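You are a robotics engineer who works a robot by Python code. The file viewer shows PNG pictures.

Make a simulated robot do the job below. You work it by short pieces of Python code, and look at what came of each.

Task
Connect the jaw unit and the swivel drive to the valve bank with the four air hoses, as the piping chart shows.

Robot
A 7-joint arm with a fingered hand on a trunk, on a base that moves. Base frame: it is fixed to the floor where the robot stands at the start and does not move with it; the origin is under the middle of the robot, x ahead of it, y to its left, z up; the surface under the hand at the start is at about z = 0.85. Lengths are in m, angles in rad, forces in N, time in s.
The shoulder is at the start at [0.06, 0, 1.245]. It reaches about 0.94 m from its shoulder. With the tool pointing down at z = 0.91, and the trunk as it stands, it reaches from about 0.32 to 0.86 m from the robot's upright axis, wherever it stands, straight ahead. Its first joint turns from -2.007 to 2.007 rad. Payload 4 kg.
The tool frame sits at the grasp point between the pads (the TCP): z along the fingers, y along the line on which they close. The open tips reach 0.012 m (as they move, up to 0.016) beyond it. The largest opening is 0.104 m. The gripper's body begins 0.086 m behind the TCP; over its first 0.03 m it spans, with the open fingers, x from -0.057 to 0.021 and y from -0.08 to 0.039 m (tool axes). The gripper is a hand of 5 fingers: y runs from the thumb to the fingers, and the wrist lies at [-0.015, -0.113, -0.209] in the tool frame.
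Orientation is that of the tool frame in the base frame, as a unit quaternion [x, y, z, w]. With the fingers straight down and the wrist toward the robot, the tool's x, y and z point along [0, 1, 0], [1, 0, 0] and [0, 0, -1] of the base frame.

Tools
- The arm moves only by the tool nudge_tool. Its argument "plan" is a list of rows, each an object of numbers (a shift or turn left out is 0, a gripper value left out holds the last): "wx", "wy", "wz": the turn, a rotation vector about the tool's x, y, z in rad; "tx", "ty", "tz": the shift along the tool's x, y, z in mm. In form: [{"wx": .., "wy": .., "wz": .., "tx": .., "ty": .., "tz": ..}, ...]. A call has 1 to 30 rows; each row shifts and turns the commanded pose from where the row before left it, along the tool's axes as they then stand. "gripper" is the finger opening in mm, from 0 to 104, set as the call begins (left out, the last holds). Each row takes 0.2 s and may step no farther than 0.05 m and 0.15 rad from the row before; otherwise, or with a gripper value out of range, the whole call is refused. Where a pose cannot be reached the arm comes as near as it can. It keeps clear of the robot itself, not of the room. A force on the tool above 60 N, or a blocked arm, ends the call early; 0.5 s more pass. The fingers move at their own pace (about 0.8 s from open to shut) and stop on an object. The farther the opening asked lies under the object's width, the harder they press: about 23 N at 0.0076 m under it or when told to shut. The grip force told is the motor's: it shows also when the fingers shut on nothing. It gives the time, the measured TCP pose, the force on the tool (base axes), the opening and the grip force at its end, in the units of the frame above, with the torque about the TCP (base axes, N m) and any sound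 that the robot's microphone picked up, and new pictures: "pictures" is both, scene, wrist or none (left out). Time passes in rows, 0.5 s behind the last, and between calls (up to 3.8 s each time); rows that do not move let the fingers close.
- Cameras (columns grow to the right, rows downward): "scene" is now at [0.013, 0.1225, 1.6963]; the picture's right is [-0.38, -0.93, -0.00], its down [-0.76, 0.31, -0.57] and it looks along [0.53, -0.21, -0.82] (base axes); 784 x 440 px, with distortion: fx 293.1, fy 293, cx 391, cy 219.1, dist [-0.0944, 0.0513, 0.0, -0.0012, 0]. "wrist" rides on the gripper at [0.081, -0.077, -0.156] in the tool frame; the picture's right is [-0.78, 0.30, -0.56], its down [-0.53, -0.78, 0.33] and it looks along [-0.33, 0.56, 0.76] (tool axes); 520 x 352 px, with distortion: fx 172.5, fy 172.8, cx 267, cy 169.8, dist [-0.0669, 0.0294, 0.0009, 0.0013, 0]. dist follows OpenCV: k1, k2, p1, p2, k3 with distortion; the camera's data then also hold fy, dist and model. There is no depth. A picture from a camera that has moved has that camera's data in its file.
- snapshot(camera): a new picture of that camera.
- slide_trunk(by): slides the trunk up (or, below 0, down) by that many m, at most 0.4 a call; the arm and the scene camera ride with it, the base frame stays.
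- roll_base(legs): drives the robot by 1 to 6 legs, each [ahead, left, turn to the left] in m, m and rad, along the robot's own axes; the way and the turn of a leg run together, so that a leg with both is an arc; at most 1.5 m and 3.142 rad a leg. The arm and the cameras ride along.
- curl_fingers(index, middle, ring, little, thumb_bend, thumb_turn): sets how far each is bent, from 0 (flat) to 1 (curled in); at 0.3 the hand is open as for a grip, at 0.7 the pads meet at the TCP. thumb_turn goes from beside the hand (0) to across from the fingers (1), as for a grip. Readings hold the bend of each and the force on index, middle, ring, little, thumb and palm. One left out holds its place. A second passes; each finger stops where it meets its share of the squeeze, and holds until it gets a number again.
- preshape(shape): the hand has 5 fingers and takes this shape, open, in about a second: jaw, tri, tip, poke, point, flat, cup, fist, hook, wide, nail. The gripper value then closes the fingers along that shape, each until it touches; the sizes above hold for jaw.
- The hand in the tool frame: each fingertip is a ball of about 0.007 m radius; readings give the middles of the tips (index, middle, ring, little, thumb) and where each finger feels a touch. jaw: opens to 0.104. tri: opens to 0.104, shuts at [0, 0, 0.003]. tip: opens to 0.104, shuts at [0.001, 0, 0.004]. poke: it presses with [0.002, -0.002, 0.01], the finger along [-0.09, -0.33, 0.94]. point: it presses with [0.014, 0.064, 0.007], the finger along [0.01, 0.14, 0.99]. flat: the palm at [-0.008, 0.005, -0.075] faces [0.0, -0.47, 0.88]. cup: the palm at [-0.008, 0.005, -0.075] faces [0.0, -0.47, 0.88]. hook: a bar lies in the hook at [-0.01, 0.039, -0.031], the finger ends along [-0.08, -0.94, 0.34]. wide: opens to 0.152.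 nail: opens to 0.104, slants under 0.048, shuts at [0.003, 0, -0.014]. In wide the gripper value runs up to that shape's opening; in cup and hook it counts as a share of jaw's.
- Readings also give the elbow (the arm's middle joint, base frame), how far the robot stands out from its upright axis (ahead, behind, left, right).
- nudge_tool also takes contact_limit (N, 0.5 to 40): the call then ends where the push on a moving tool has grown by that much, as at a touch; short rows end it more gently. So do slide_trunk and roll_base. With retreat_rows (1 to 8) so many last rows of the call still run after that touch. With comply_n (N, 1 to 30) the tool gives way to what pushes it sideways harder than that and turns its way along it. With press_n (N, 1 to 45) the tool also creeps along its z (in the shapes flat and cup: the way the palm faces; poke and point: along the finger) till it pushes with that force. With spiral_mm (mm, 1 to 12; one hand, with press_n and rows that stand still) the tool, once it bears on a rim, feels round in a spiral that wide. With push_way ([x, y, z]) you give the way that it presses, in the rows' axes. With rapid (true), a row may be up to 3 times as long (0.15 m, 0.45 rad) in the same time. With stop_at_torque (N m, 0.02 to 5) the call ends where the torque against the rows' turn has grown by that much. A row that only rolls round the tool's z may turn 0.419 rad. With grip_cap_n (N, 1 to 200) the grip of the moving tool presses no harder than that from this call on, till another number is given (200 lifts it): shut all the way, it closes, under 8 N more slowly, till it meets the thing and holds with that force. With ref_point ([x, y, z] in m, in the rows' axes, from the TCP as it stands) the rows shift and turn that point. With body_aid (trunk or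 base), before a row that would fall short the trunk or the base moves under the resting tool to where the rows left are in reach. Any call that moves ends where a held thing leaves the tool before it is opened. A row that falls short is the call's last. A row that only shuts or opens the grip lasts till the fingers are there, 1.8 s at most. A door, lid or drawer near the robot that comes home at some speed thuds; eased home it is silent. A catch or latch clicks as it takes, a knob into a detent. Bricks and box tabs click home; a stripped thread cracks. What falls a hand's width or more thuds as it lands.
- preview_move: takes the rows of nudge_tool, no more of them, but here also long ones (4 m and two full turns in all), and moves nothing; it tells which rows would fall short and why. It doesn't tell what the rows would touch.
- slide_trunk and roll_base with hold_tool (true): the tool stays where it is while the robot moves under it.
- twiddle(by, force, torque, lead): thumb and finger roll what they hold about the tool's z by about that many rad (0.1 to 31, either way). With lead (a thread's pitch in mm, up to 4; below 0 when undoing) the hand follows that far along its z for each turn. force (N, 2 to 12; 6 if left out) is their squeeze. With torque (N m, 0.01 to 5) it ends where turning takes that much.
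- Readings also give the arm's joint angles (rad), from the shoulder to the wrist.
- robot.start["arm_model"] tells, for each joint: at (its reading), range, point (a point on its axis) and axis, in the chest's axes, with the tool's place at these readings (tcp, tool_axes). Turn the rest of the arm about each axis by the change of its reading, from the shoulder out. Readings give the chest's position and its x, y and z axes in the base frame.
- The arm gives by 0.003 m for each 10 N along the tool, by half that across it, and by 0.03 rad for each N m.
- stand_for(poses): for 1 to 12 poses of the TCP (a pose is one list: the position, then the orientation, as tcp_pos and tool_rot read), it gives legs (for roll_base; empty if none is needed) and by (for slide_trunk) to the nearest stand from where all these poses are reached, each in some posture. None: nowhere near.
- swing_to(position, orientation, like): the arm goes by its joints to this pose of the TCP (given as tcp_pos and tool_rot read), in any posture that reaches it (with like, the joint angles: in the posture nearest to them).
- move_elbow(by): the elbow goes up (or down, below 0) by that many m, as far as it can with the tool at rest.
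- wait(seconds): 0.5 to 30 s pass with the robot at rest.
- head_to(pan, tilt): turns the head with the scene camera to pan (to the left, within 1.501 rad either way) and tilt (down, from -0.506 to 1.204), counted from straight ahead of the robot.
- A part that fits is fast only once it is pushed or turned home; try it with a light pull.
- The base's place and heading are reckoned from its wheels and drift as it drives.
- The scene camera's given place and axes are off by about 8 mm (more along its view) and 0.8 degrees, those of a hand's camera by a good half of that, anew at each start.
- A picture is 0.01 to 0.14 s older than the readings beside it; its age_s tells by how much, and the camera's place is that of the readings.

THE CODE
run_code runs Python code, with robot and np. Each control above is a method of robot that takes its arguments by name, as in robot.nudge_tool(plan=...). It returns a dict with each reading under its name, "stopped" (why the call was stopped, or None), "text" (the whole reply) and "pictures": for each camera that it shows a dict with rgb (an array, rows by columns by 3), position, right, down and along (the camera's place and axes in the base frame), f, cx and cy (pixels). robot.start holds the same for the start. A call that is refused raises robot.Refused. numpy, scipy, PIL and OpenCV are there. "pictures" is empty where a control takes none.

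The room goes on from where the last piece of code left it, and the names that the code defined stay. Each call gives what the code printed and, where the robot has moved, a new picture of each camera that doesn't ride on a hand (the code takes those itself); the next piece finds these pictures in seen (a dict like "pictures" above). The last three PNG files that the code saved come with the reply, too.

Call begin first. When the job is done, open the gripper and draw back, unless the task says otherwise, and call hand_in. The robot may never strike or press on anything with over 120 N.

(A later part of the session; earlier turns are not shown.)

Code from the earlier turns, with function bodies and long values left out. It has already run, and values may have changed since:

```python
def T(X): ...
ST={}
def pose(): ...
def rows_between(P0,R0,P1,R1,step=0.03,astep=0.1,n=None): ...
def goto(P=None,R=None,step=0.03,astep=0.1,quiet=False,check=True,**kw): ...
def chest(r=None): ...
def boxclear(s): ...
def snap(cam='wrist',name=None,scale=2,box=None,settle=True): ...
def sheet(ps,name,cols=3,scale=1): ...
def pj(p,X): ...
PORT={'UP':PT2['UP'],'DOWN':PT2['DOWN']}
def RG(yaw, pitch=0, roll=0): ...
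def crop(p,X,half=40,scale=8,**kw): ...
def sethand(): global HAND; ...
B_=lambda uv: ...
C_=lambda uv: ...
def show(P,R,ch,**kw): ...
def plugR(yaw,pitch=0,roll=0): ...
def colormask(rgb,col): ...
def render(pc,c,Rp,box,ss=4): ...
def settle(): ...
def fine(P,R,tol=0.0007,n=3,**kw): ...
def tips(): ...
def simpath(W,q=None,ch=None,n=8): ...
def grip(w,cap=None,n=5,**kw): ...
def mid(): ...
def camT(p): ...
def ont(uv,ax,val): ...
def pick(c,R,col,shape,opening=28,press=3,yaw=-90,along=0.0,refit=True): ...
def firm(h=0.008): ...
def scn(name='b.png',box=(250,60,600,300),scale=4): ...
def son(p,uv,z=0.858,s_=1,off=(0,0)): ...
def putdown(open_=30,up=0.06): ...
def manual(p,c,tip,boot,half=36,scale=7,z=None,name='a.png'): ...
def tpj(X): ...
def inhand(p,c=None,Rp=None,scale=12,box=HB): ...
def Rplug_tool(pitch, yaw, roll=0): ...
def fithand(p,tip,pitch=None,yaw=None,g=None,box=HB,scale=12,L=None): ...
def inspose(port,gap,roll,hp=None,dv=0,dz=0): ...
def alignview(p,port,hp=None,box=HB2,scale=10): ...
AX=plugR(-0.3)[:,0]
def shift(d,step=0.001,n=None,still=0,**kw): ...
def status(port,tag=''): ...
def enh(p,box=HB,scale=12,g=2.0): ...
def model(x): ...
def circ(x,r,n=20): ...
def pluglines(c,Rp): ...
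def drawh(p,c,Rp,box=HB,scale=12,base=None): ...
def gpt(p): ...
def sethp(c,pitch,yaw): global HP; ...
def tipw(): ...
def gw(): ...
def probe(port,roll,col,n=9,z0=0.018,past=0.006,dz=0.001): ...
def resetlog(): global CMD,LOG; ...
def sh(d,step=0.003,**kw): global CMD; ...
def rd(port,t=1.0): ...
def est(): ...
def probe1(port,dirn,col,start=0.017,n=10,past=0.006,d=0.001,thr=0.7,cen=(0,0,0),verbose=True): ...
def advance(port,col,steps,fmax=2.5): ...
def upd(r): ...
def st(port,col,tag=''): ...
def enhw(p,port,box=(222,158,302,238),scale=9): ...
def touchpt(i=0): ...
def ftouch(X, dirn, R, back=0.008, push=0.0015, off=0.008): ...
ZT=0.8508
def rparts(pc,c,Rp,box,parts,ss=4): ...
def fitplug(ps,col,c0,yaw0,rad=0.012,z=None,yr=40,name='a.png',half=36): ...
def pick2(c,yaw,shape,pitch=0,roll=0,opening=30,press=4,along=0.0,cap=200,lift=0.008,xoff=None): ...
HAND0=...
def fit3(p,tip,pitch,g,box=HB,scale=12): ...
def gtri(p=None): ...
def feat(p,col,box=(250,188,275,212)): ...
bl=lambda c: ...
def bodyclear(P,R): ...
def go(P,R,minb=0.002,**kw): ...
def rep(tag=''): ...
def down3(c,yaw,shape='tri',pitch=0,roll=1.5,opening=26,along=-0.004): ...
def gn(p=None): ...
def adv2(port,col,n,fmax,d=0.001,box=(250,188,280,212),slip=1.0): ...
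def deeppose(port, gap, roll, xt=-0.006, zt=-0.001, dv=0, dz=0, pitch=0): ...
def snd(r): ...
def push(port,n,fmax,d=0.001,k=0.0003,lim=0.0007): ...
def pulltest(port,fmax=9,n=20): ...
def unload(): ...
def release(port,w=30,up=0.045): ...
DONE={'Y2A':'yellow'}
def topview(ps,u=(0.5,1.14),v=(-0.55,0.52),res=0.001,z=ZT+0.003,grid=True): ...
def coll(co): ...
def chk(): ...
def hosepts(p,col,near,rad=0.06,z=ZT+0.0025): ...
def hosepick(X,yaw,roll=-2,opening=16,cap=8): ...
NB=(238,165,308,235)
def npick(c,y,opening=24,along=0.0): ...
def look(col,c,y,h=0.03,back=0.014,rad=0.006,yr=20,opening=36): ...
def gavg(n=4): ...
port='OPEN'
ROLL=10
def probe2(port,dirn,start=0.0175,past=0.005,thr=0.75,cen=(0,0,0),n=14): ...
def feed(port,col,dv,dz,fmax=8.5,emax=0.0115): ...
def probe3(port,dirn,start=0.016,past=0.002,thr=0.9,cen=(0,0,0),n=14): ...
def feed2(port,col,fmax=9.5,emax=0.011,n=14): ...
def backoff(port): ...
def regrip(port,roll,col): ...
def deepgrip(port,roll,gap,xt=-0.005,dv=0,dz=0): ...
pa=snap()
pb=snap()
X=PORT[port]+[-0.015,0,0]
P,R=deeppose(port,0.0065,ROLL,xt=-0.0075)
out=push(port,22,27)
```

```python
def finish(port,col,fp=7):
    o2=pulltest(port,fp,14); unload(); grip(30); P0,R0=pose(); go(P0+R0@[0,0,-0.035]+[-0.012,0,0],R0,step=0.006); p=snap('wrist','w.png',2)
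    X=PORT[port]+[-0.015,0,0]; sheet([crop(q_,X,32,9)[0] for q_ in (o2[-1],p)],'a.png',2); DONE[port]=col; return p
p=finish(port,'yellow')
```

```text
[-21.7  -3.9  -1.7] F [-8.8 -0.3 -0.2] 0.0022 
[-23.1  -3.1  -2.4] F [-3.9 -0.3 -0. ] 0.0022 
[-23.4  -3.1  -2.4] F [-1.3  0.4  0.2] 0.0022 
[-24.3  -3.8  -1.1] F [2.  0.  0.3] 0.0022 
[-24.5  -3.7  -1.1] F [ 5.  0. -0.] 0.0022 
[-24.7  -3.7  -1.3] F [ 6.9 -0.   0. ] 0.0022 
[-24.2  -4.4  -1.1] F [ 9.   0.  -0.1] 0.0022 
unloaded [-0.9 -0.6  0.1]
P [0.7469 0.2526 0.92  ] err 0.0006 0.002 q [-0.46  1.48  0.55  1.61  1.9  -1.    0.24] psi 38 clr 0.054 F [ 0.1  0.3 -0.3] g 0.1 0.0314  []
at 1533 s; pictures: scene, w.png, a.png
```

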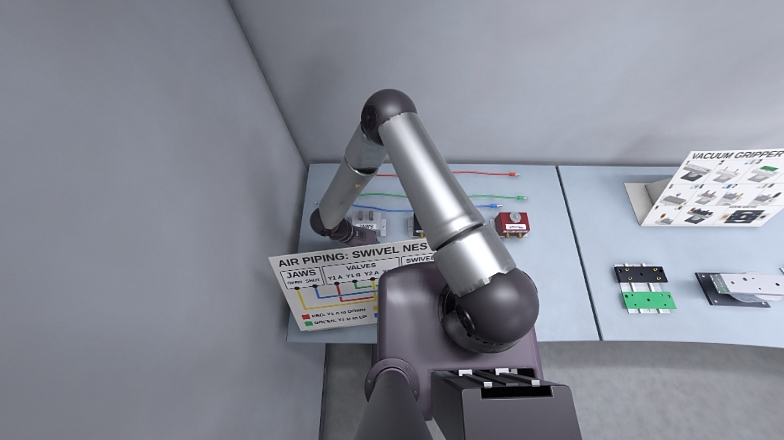

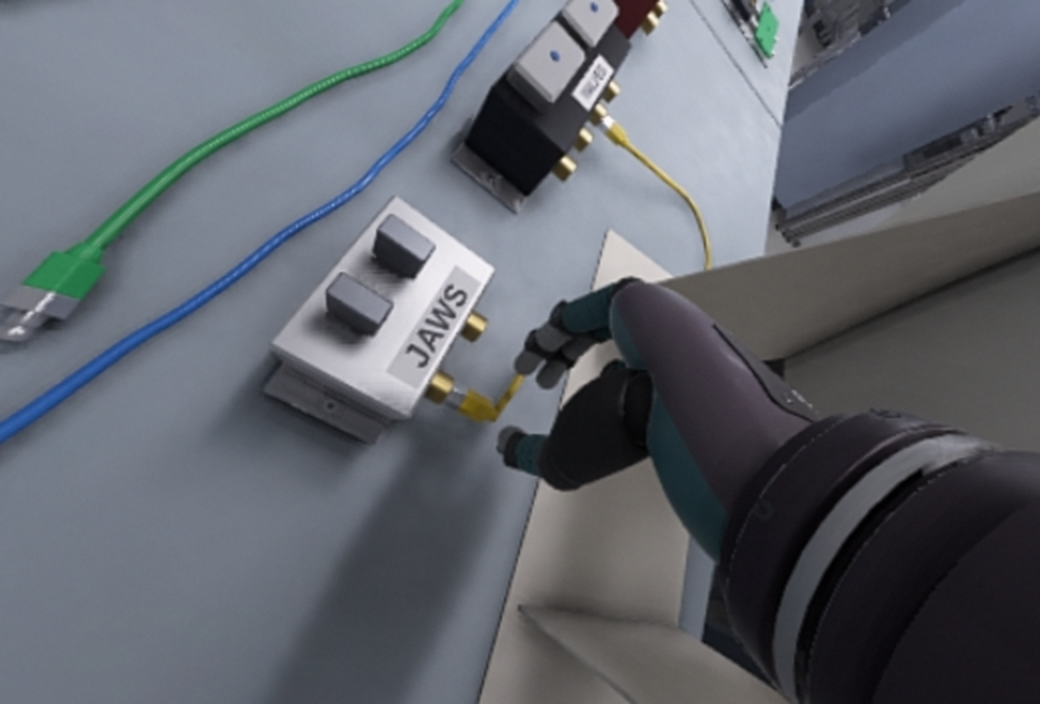

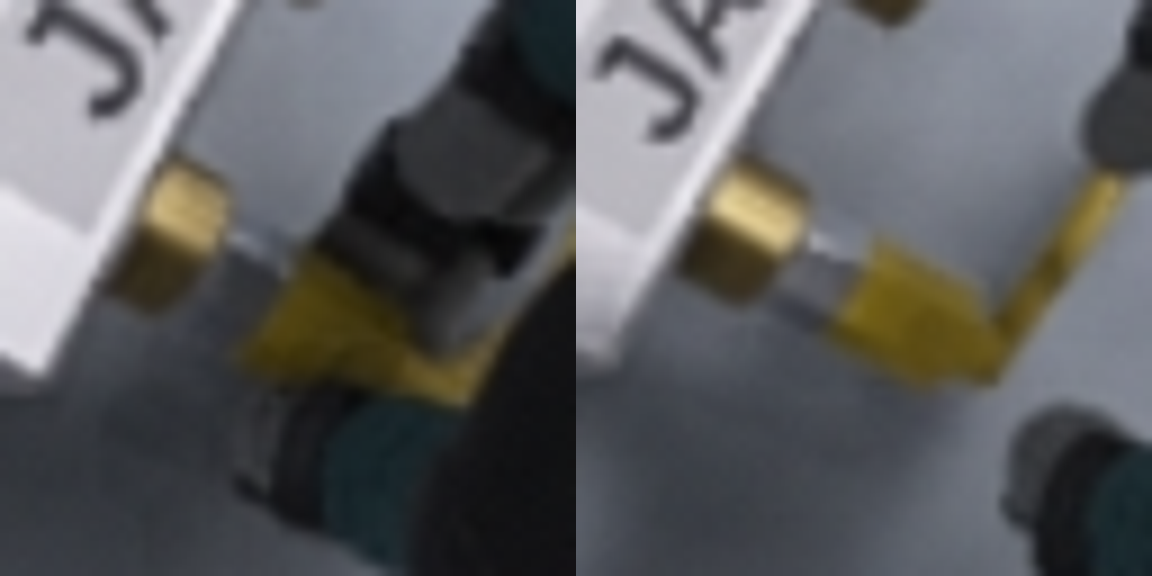

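```python
chk(); sethand()
HANDN=None
c=np.array([0.956,-0.353,ZT+0.007]); y=-90
m=np.array([0.0027,-0.0008,-0.0142]); R=RG(y); Pg=c-R@m
W=[(np.array([0.775,0.24,0.975]),RG(-5,3,10)),(np.array([0.83,0.05,1.0]),RG(-25,3,10)),(np.array([0.88,-0.2,1.0]),RG(-60,0,5)),(Pg+[0,0,0.1],R),(Pg+[0,0,0.03],R),(Pg,R)]
simpath(W); print(bodyclear(Pg,R)); print(show(Pg,R,chest()))
for cc_ in ((0.92,-0.24),(1.065,-0.335)):
    Pg_=np.r_[cc_,ZT+0.007]-R@m; print(cc_,bodyclear(Pg_,R),show(Pg_,R,chest()))
```

```text
[0.775 0.24  0.975] clear 0.056 chest 0.113 margin 0.86 |q6|min 1.00 [-0.33  1.35  0.61  1.66  2.01 -1.07  0.12] psi 39 (23, 23)
[0.83 0.05 1.  ] clear 0.085 chest 0.140 margin 0.83 |q6|min 0.94 [ 0.12  1.2   0.49  1.82  2.02 -0.94  0.03] psi 29 (30, 24)
[ 0.88 -0.2   1.  ] clear 0.128 chest 0.137 margin 0.62 |q6|min 0.94 [ 0.56  1.27  0.36  1.45  2.25 -1.09 -0.2 ] psi 21 (2, 24)
[ 0.9552 -0.3503  0.9436] clear 0.031 chest 0.043 margin -9.00 |q6|min 1.14 [ 0.59  1.81  0.4   0.28  2.43 -1.66 -0.41] psi 24 (5, 23)
[ 0.9552 -0.3503  0.8736] clear 0.041 chest 0.018 margin -9.00 |q6|min 1.61 [ 0.67  1.93  0.83  0.28  1.95 -1.61 -0.35] psi 50 (5, 23)
[ 0.9552 -0.3503  0.8436] clear 0.065 chest 0.004 margin -9.00 |q6|min 1.61 [ 0.7   2.04  1.38  0.28  1.35 -1.63 -0.32] psi 83 (6, 23)
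0.03159999999999998
 none | none |
(0.92, -0.24) 0.005200000000000003  c0.054 psi0 [ 0.4  1.9 -0.   0.4 -0.2  1.5  2.8] (6, 23) box0.005| c0.054 psi10 [ 0.4  1.9  0.2  0.4  2.7 -1.5 -0.3] (6, 23) box0.005|
(1.065, -0.335) 0.03159999999999998  none | none |
at 1533 s; pictures: none, as the robot has not moved
```

```python
print(HAND0)
for roll in (0,-3):
  for yw in (-90,-85):
    R=RG(yw,0,roll); Pg_=np.array([0.92,-0.24,ZT+0.007])+[0,0.003,0]-R@m
    print(roll,yw,[round(boxclear(np.array([np.r_[Pg_+R@h[:3],h[3]]])),3) for h in HAND0],show(Pg_,R,chest(),flips=(-1,)))
```

```text
[[ 0.081 -0.077 -0.156  0.032]
 [ 0.04  -0.075 -0.155  0.02 ]
 [-0.015 -0.071 -0.153  0.042]
 [-0.015 -0.045 -0.12   0.035]
 [-0.035 -0.005 -0.09   0.026]
 [ 0.    -0.005 -0.09   0.026]
 [-0.04   0.012 -0.06   0.022]
 [ 0.     0.02  -0.06   0.022]]
0 -90 [np.float64(0.114), np.float64(0.124), np.float64(0.098), np.float64(0.067), np.float64(0.037), np.float64(0.027), np.float64(0.03), np.float64(0.005)]  c0.054 psi10 [ 0.4  1.9  0.2  0.4  2.7 -1.5 -0.3] (6, 23) box0.005|
0 -85 [np.float64(0.118), np.float64(0.126), np.float64(0.097), np.float64(0.066), np.float64(0.034), np.float64(0.027), np.float64(0.026), np.float64(0.005)]  c0.056 psi10 [ 0.4  1.9  0.2  0.4  2.7 -1.4 -0.3] (6, 23) box0.005|
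-3 -90 [np.float64(0.113), np.float64(0.125), np.float64(0.101), np.float64(0.071), np.float64(0.04), np.float64(0.031), np.float64(0.031), np.float64(0.008)]  none |
-3 -85 [np.float64(0.113), np.float64(0.125), np.float64(0.101), np.float64(0.07), np.float64(0.037), np.float64(0.031), np.float64(0.028), np.float64(0.007)]  c0.046 psi10 [ 0.4  2.   0.2  0.3  2.7 -1.5 -0.3] (6, 23) box0.008|
at 1533 s; pictures: none, as the robot has not moved
```

```python
go(np.array([0.775,0.24,0.975]),RG(-5,3,10),step=0.01)
go(np.array([0.83,0.05,1.01]),RG(-25,3,10)); upd(robot.preshape(shape='nail')); grip(24); sethand()
go(np.array([0.89,-0.16,1.0]),RG(-70,0,3)); pa=snap()
R=RG(-90,0,0); Pg=np.array([0.916,-0.18,ZT+0.008])-R@mid(); print(bodyclear(Pg,R)); simpath([(Pg+[0,0,0.04],R),(Pg,R),(Pg+[0.008,0.065,0.01],R)])
go(Pg+[0,0,0.04],R,step=0.01,contact_limit=3); p=snap('wrist','w.png',2)
H=hosepts(p,'blue',Pg,0.07)
for v_ in np.arange(-0.22,-0.11,0.015):
    k=np.abs(H[:,1]-v_)<0.005
    if k.sum()>2: print('%.3f %.4f %d'%(v_,np.median(H[k,0]),k.sum()))
sheet(topview([pa],u=(0.5,1.14),v=(-0.5,0.3)),'a.png',1,1.3)
```

```text
P [0.775  0.2387 0.9735] err 0.0020 0.007 q [-0.33  1.36  0.61  1.66  2.   -1.08  0.12] psi 39 clr 0.083 F [-0.3  0.1  0.9] g 0.1 0.0314  []
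P [0.8305 0.0504 1.0082] err 0.0019 0.007 q [ 0.14  1.19  0.51  1.83  2.03 -0.96  0.02] psi 30 clr 0.121 F [ 0.3  0.7 -0.1] g 0.1 0.0314  []
P [ 0.8868 -0.16    1.0003] err 0.0032 0.007 q [ 0.52  1.3   0.42  1.4   2.34 -1.19 -0.05] psi 25 clr 0.110 F [-0.3 -0.3 -0.1] g 0.1 0.0242  []
0.016513958508571965
[ 0.9156 -0.1778  0.8846] clear 0.058 chest 0.067 margin 0.38 |q6|min 1.21 [ 0.48  1.73  0.41  0.78  2.48 -1.37 -0.02] psi 27 (5, 23)
[ 0.9156 -0.1778  0.8446] clear 0.058 chest 0.052 margin 0.38 |q6|min 1.37 [ 0.45  1.86  0.41  0.61  2.48 -1.39 -0.06] psi 27 (6, 23)
[ 0.9236 -0.1128  0.8546] clear 0.050 chest 0.053 margin 0.36 |q6|min 1.36 [ 0.36  1.81  0.45  0.71  2.5  -1.36  0.06] psi 30 (6, 23)
P [ 0.9173 -0.1761  0.8816] err 0.0039 0.006 q [ 0.48  1.74  0.43  0.78  2.46 -1.37 -0.02] psi 28 clr 0.057 F [-0.7  0.2  0.7] g 0.0 0.0242  []
-0.220 0.9189 54
-0.205 0.9191 34
-0.190 0.9192 32
-0.175 0.9199 31
-0.130 0.9184 4
at 1553 s; pictures: scene, w.png, a.png
```

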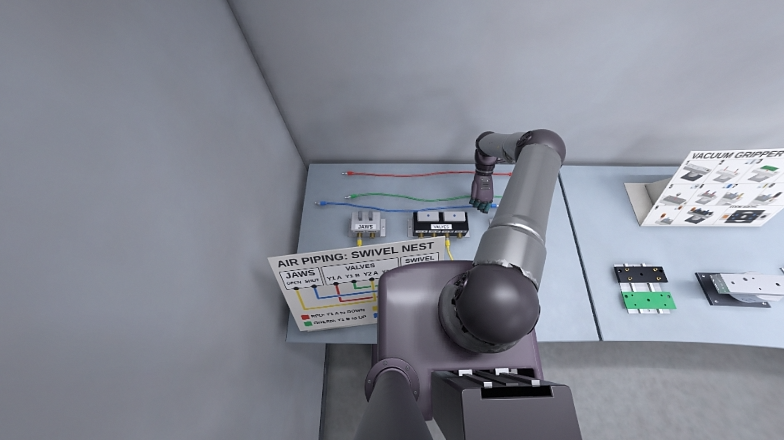

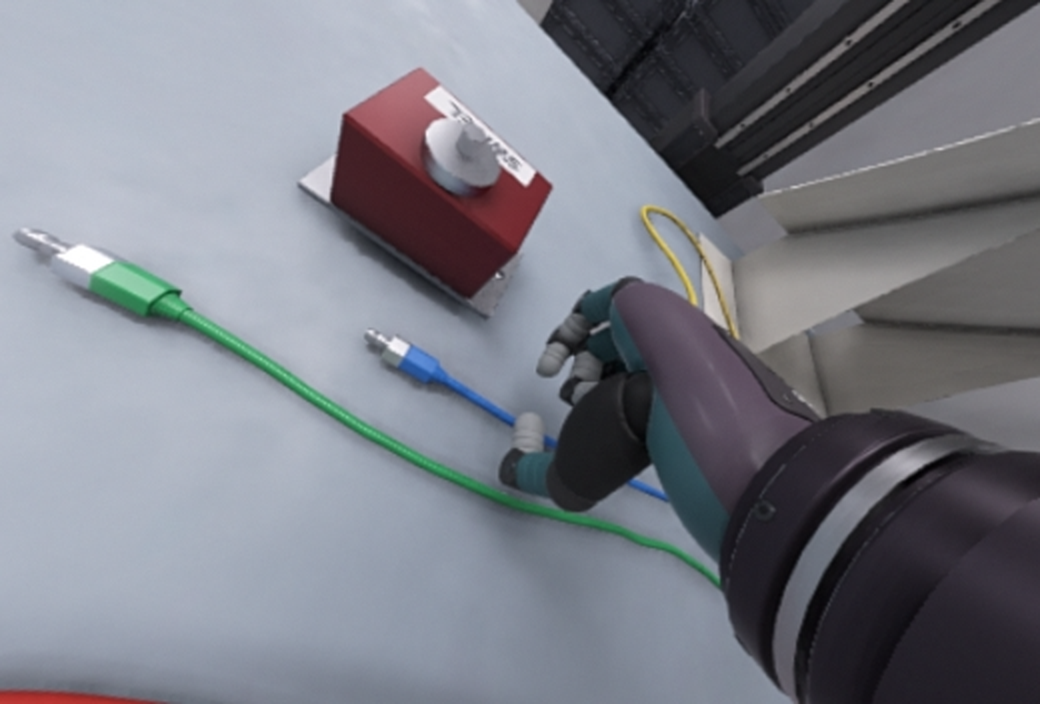

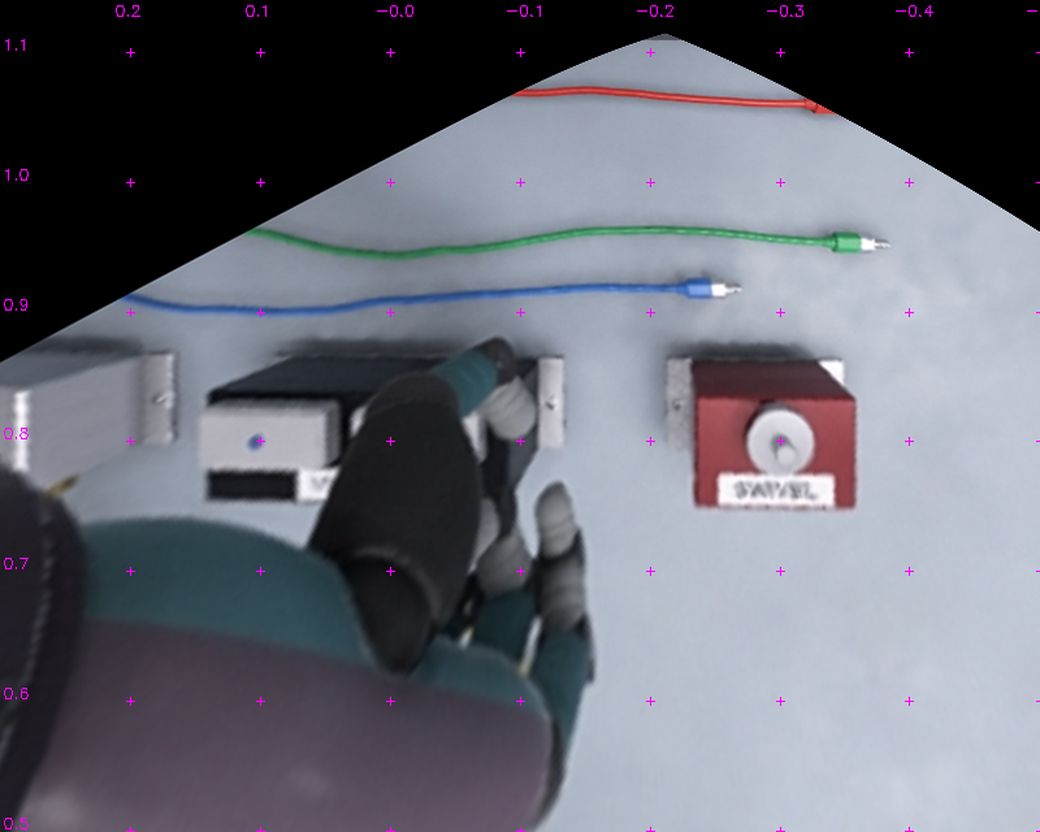

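```python
hosepick((0.9193,-0.195),-90); P0,R0=pose()
go(P0+[0.001,0.06,-0.004],R0,step=0.005,contact_limit=3); pa=snap()
shift([0,0,-0.005],step=0.003,contact_limit=2); grip(24); shift([0,0,0.03],step=0.006); settle()
upd(robot.preshape(shape='nail')) if False else None
c=np.array([0.920,-0.18,ZT+0.007])
p=snap('wrist','w.png',2); c,y=fitplug([p],'blue',c,-90,rad=0.012,yr=20)
```

```text
down t1560 w 0.0163 g 0.1 ff [0.1, 0.0, 0.1, 0.1, 1.5, 0.1] F [0.5 0.3 2.5] 
    touch [None, None, [1.9, -16.2, -6.7]] tips [[4.3, 15.6, -14.7], [-9.3, -3.2, -46.2], [1.8, -16.1, -15.0]]
shut t1563 w 0.0001 g 8.4 ff [1.9, 0.0, 0.0, 0.0, 0.6, 0.1] F [-0.3  0.1  3. ] 
    touch [[7.5, 6.2, -7.4], None, [2.5, -11.9, -6.8]] tips [[3.6, 3.1, -14.1], [-8.1, -2.6, -59.1], [2.4, -11.5, -15.2]]
lift t1565 w 0.0001 g 7.8 ff [0.0, 0.0, 0.2, 0.0, 0.0, 0.0] F [ 0.6  0.5 -0.4] 
    touch [None, None, None] tips [[3.9, 4.0, -13.6], [-8.1, -2.6, -59.1], [2.4, -11.5, -15.2]]
P [ 0.9197 -0.1307  0.8511] err 0.0017 0.002 q [ 0.39  1.83  0.47  0.66  2.47 -1.42  0.03] psi 31 clr 0.047 F [-0.6 -0.9  0. ] g 8.0 0.0001  []
blue fit [ 0.9242 -0.1808  0.8578] yaw -89.0 cost -279
at 1573 s; pictures: scene, w.png, a.png
```

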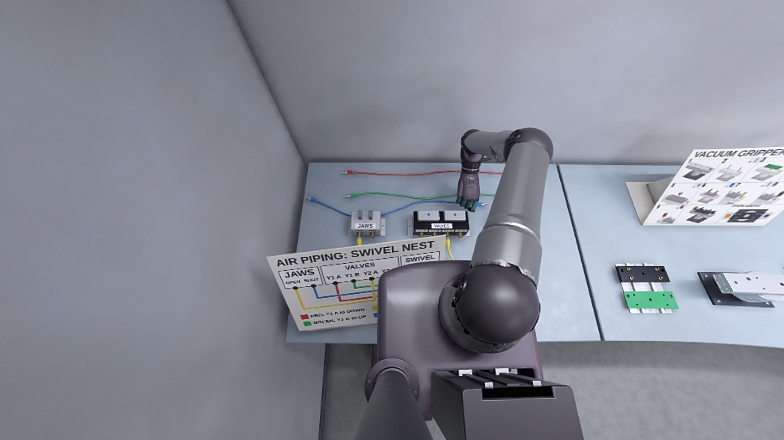

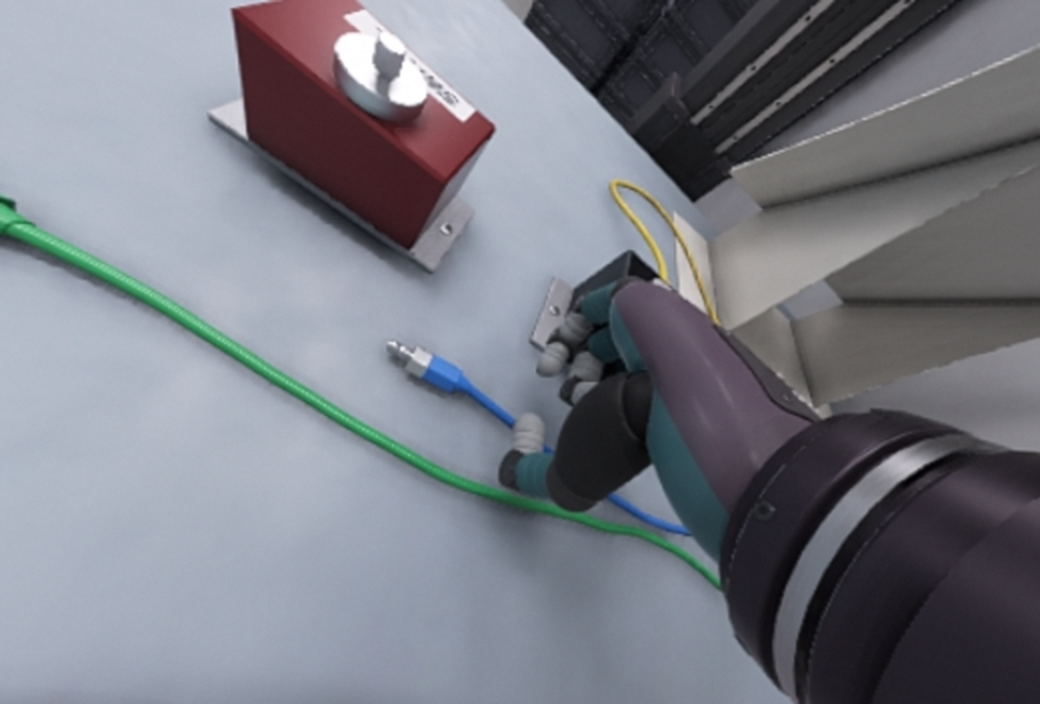

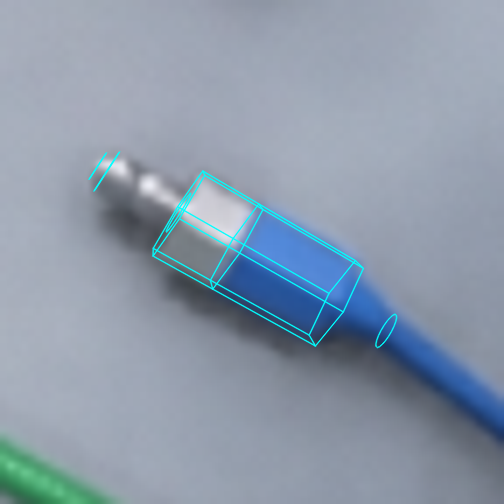

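```python
def npick(c,y,opening=26,along=-0.002,cap=14):
    R=RG(y,0,0); grip(opening); sethand(); m=mid(); Pg=c+plugR(y)@[along,0,0]-R@m
    assert bodyclear(Pg,R)>0.006,bodyclear(Pg,R)
    go(Pg+[0,0,0.02],R,step=0.01); fine(Pg+[0,0,0.016],R,tol=0.001)
    upd(robot.nudge_tool(plan=rows_between(*pose(),Pg+[0,0,-0.006],R,0.002),contact_limit=3))
    upd(robot.nudge_tool(plan=[{}]*3,press_n=3)); rep('down'); p0=snap(settle=False)
    grip(0,cap=5,n=6,press_n=3); rep('shut'); pa=snap(settle=False)
    firm(); grip(0,cap=cap,n=4); rep('firm'); settle(); pb=snap(settle=False)
    sheet([enh(q_,NB,8) for q_ in (p0,pa,pb)],'a.png',3); return pa,pb
pa,pb=npick(c,y,25,-0.002)
```

```text
P [ 0.9236 -0.1785  0.8626] err 0.0015 0.009 q [ 0.46  1.79  0.44  0.68  2.46 -1.4  -0.06] psi 28 clr 0.049 F [-0.5  0.8 -0.4] g 0.2 0.0248  []
down t1584 w 0.0255 g 0.2 ff [0.1, 0.0, 0.0, 0.0, 0.1, 0.1] F [-0.8  0.5  2. ] 
    touch [None, None, None] tips [[2.1, 18.3, -14.0], [-7.8, -3.8, -47.0], [2.0, -21.8, -16.3]]
shut t1586 w 0.0089 g 5.1 ff [7.2, 0.1, 0.0, 0.1, 8.9, 0.0] F [1.1 0.6 3. ] 
    touch [[4.7, 6.8, -13.3], None, [3.7, -9.7, -12.9]] tips [[3.7, 10.6, -13.0], [-8.4, -2.9, -56.6], [2.9, -15.1, -15.3]]
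firm 22.7 [19.2, 0.2, 0.0, 0.1, 18.7, 0.1] [[0.0027, 0.0061, -0.0111], None, None, None, [0.0014, -0.0096, -0.0121]] [0.003, 0.0081, -0.0131] [0.0023, -0.0142, -0.0146]
firm t1589 w 0.0062 g 14.3 ff [11.5, 0.0, 0.1, 0.1, 11.4, 0.0] F [ 0.2  0.1 -0.1] 
    touch [[2.4, 5.1, -10.3], None, [1.6, -9.5, -9.9]] tips [[4.0, 10.7, -12.9], [-8.1, -2.9, -56.1], [2.3, -14.2, -14.6]]
at 1591 s; pictures: scene, a.png
```

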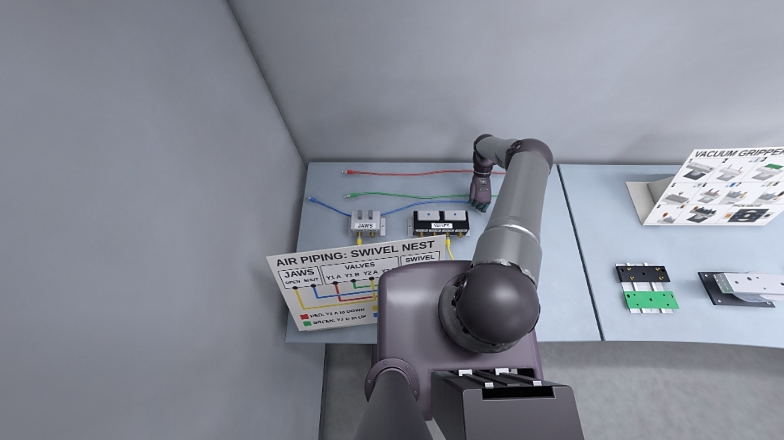

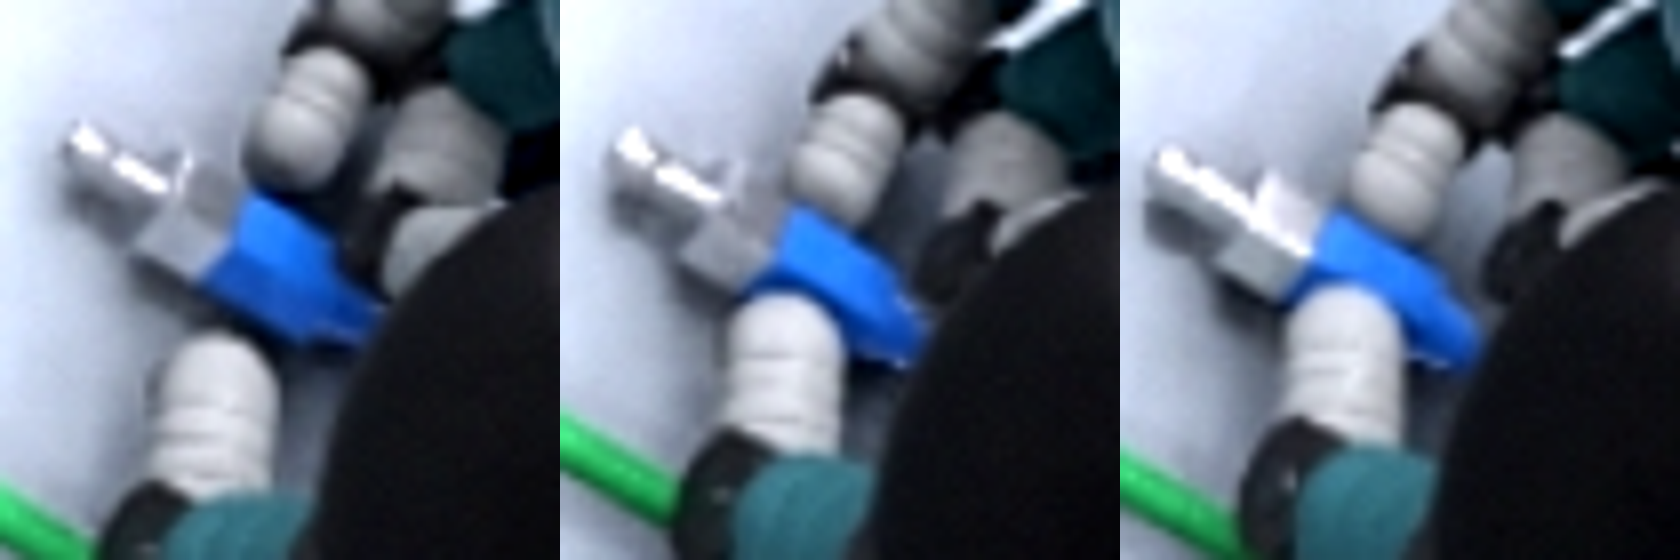

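```python
def setdown(open_=30,up=0.03):
    P0,R0=pose()
    if P0[2]>0.866: goto([P0[0],P0[1],0.860],R0,step=0.006,quiet=True)
    upd(robot.nudge_tool(plan=rows_between(*pose(),np.array([P0[0],P0[1],0.840]),R0,0.002),contact_limit=1.5))
    grip(open_); shift([0,0,up],step=0.006); settle(); sethand()
def npick(c,y,opening=26,along=-0.002,cap=14,roll=1.0,press=4):
    R=RG(y,0,roll); grip(opening); sethand(); m=mid(); Pg=c+plugR(y)@[along,0,0]-R@m
    assert bodyclear(Pg,R)>0.006,bodyclear(Pg,R)
    go(Pg+[0,0,0.02],R,step=0.01); fine(Pg+[0,0,0.016],R,tol=0.001)
    upd(robot.nudge_tool(plan=rows_between(*pose(),Pg+[0,0,-0.006],R,0.002),contact_limit=3))
    for k in range(3):
        upd(robot.nudge_tool(plan=[{}]*3,press_n=press))
        if any(t is not None for t in (ST['r'].get('touch') or [])): break
    rep('down'); p0=snap(settle=False)
    grip(0,cap=5,n=6,press_n=press); rep('shut'); pa=snap(settle=False)
    firm(); grip(0,cap=cap,n=4); rep('firm'); settle(); pb=snap(settle=False)
    sheet([enh(q_,NB,8) for q_ in (p0,pa,pb)],'a.png',3); return pa,pb
setdown(); p,c,y=look('blue',c,y)
pa,pb=npick(c,y,25,-0.002)
```

```text
P [ 0.9265 -0.1665  0.8733] err 0.0022 0.007 q [ 0.46  1.76  0.46  0.74  2.44 -1.4  -0.02] psi 30 clr 0.048 F [-0.5  0.3 -0.4] g 0.1 0.036  []
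blue fit [ 0.9274 -0.1844  0.8578] yaw -94.1 cost -264
P [ 0.9284 -0.1791  0.8626] err 0.0015 0.004 q [ 0.48  1.8   0.47  0.66  2.47 -1.41  0.  ] psi 30 clr 0.047 F [-0.3  0.3  0.6] g 0.0 0.0257  []
down t1610 w 0.0266 g 0.1 ff [0.1, 0.0, 0.0, 0.0, 0.1, 0.0] F [-1.1  1.   4.2] 
    touch [None, None, None] tips [[1.8, 19.7, -14.1], [-8.5, -3.6, -47.6], [1.8, -20.2, -14.6]]
shut t1612 w 0.0094 g 5.2 ff [6.7, 0.0, 0.0, 0.0, 7.8, 0.0] F [ 2.2 -0.   4.1] 
    touch [[2.2, 5.5, -13.4], None, [3.0, -11.1, -12.1]] tips [[2.3, 10.7, -12.7], [-8.4, -3.1, -57.2], [2.5, -15.6, -14.9]]
firm 23.4 [19.5, 0.0, 0.0, 0.1, 18.6, 0.1] [[0.0033, 0.006, -0.0106], None, None, None, [0.0034, -0.0088, -0.0128]] [0.0031, 0.0101, -0.0144] [0.0029, -0.0143, -0.0145]
firm t1615 w 0.0058 g 14.8 ff [14.7, 0.0, 0.0, 0.0, 14.8, 0.0] F [ 0.2  0.2 -0.3] 
    touch [[5.2, 4.1, -9.2], None, [4.3, -10.0, -10.5]] tips [[7.7, 8.9, -12.8], [-9.1, -2.3, -58.3], [2.3, -14.2, -15.2]]
at 1616 s; pictures: scene, c.png, a.png
```

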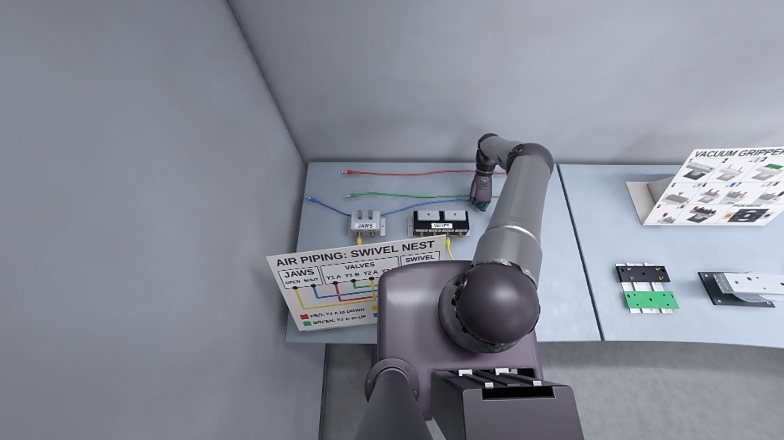

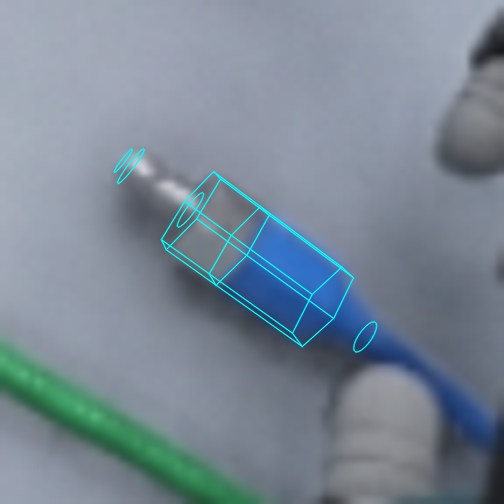

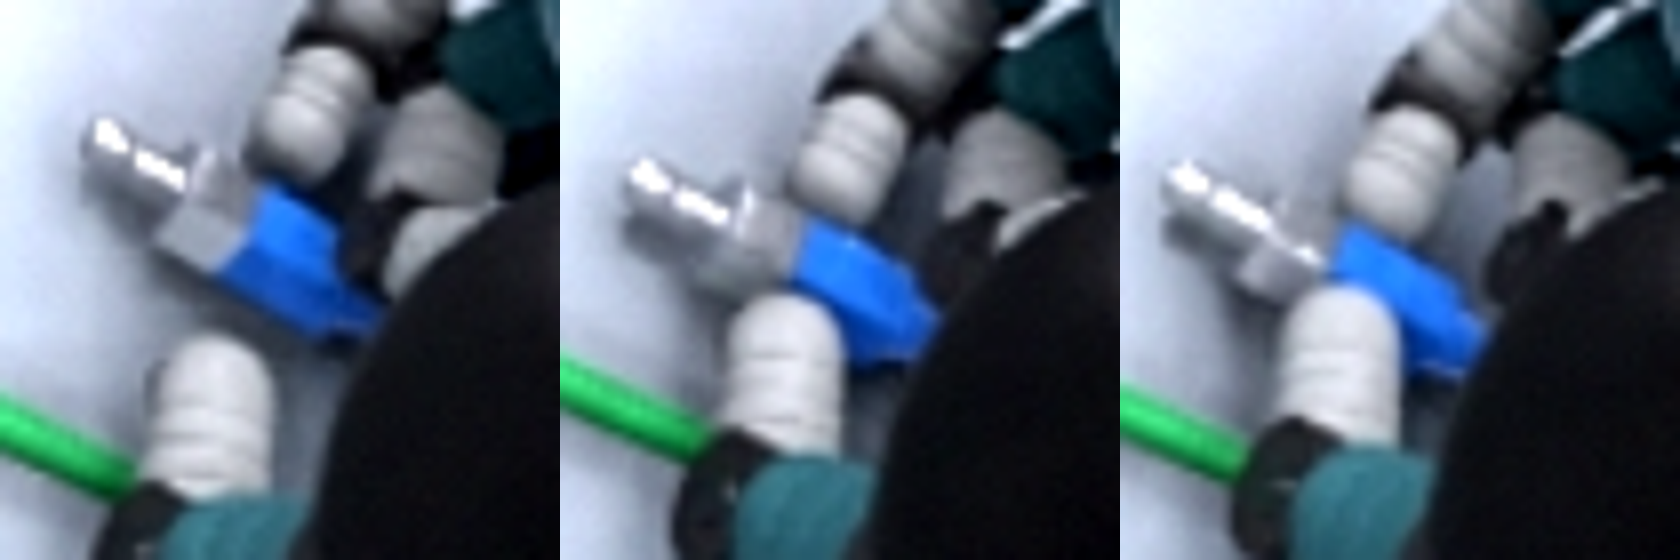

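```python
sethand(); P0,R0=pose()
go(np.array([0.925,-0.18,0.955]),RG(-90),step=0.008)
go(np.array([0.78,-0.19,0.955]),RG(-80),step=0.008)
go(np.array([0.70,-0.25,0.90]),RG(-70),step=0.008)
go(np.array([0.63,-0.31,0.885]),RG(-70),step=0.008); rep()
p=snap('wrist','w.png',2); scn('b.png')
```

```text
P [ 0.9233 -0.1808  0.9547] err 0.0019 0.006 q [ 0.55  1.54  0.5   0.98  2.43 -1.42  0.04] psi 31 clr 0.050 F [ 0.2  0.3 -0.1] g 14.1 0.0054  []
P [ 0.7812 -0.1905  0.9571] err 0.0025 0.007 q [ 0.7   1.35  0.39  1.58  2.25 -1.08  0.11] psi 25 clr 0.198 F [-0.6  0.5 -0.2] g 14.3 0.0052  []
P [ 0.7001 -0.2508  0.8988] err 0.0014 0.008 q [ 0.76  1.43  0.2   1.66  2.01 -0.85  0.06] psi 15 clr 0.211 F [ 0.5 -0.2 -0.6] g 13.6 0.0052  []
P [ 0.6289 -0.3089  0.886 ] err 0.0019 0.007 q [ 0.89  1.45  0.08  1.68  1.9  -0.72  0.03] psi 6 clr 0.218 F [ 0.2 -0.2  0.6] g 14.6 0.0053  []
 t1630 w 0.0053 g 14.6 ff [14.3, 0.1, 0.0, 0.1, 13.9, 0.1] F [ 0.2 -0.2  0.6] 
    touch [[1.0, 3.7, -8.5], None, [3.2, -8.8, -10.8]] tips [[2.9, 8.9, -13.9], [-9.1, -2.3, -58.3], [2.7, -12.5, -15.0]]
at 1630 s; pictures: scene, w.png, b.png
```

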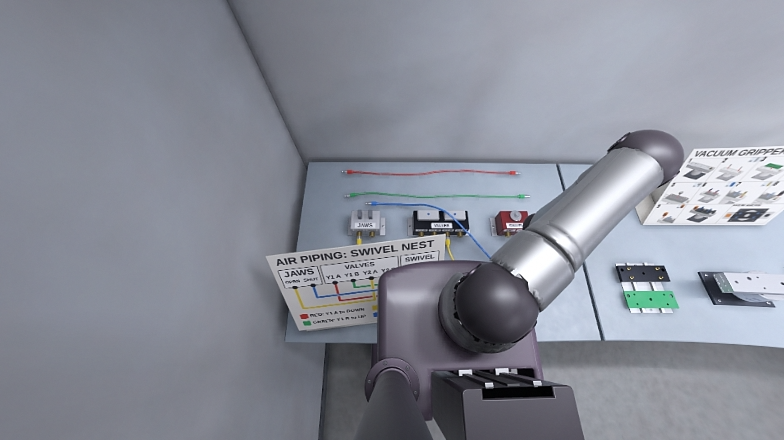

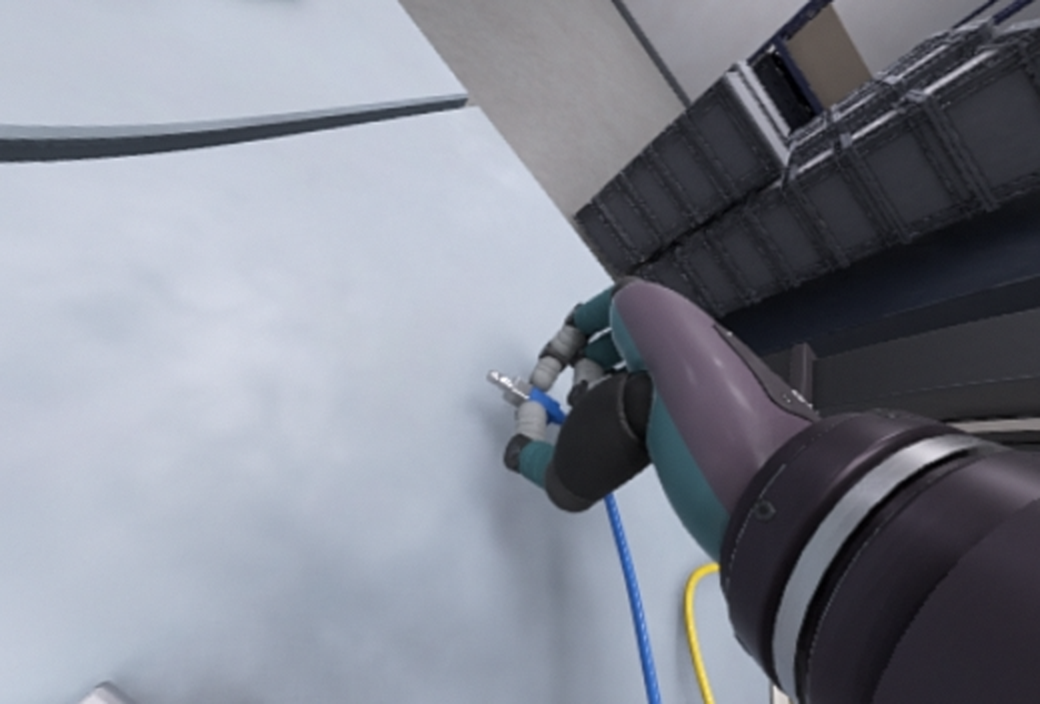

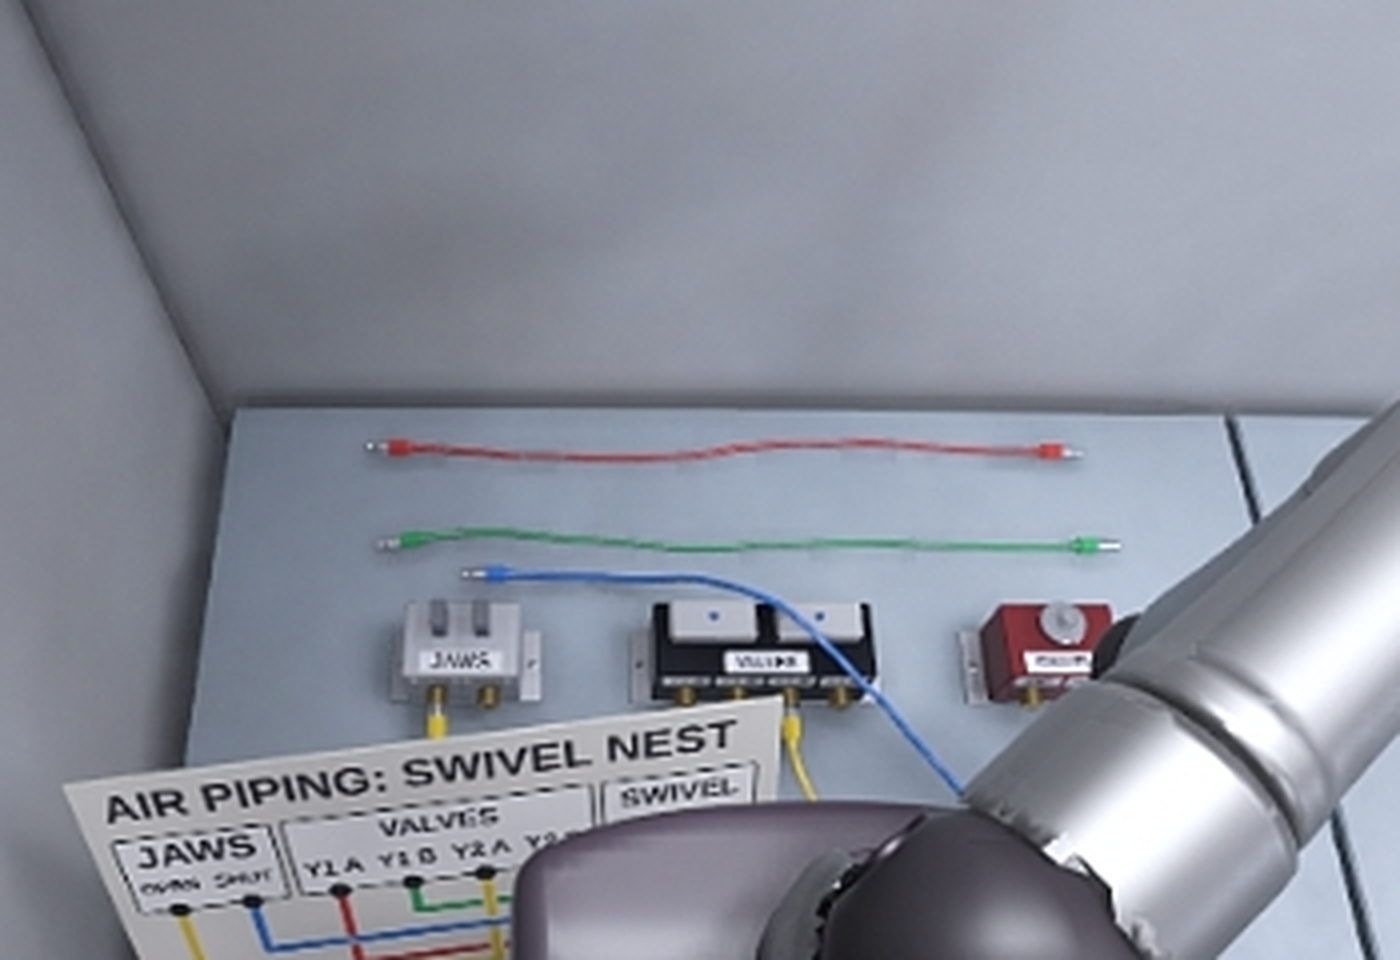

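```python
go(np.array([0.61,-0.38,0.885]),RG(-70),step=0.006); s1=snap('scene')
go(np.array([0.585,-0.28,0.885]),RG(-45),step=0.008)
go(np.array([0.63,-0.20,0.885]),RG(-20),step=0.008)
go(np.array([0.70,-0.20,0.87]),RG(-10),step=0.008); rep()
p=snap('wrist','w.png',2); scn('b.png')
```

```text
P [ 0.6115 -0.3801  0.8837] err 0.0020 0.007 q [ 1.04  1.46  0.06  1.54  1.91 -0.74 -0.19] psi 4 clr 0.226 F [-0.1  0.1 -0.3] g 14.2 0.0058  []
P [ 0.5833 -0.2813  0.8855] err 0.0022 0.004 q [ 0.74  1.49 -0.1   1.95  1.16 -0.59  0.54] psi -9 clr 0.159 F [0.3 0.1 0.1] g 13.3 0.0055  []
P [ 0.6312 -0.1984  0.8858] err 0.0021 0.003 q [ 0.51  1.55  0.01  2.07  0.92 -0.85  0.66] psi 1 clr 0.058 F [0.3 0.6 0.1] g 14.3 0.0055  []
P [ 0.7001 -0.2014  0.8693] err 0.0016 0.002 q [ 0.4   1.54  0.01  1.94  0.99 -0.79  0.48] psi 1 clr 0.080 F [ 0.3 -0.5  0.4] g 14.0 0.0058  []
 t1644 w 0.0058 g 14.0 ff [14.8, 0.1, 0.1, 0.1, 13.9, 0.1] F [ 0.3 -0.5  0.4] 
    touch [[8.2, 3.6, -7.9], None, [5.6, -9.4, -10.5]] tips [[5.4, 7.6, -12.9], [-9.1, -2.3, -58.3], [4.8, -14.4, -15.7]]
at 1644 s; pictures: scene, w.png, b.png
```

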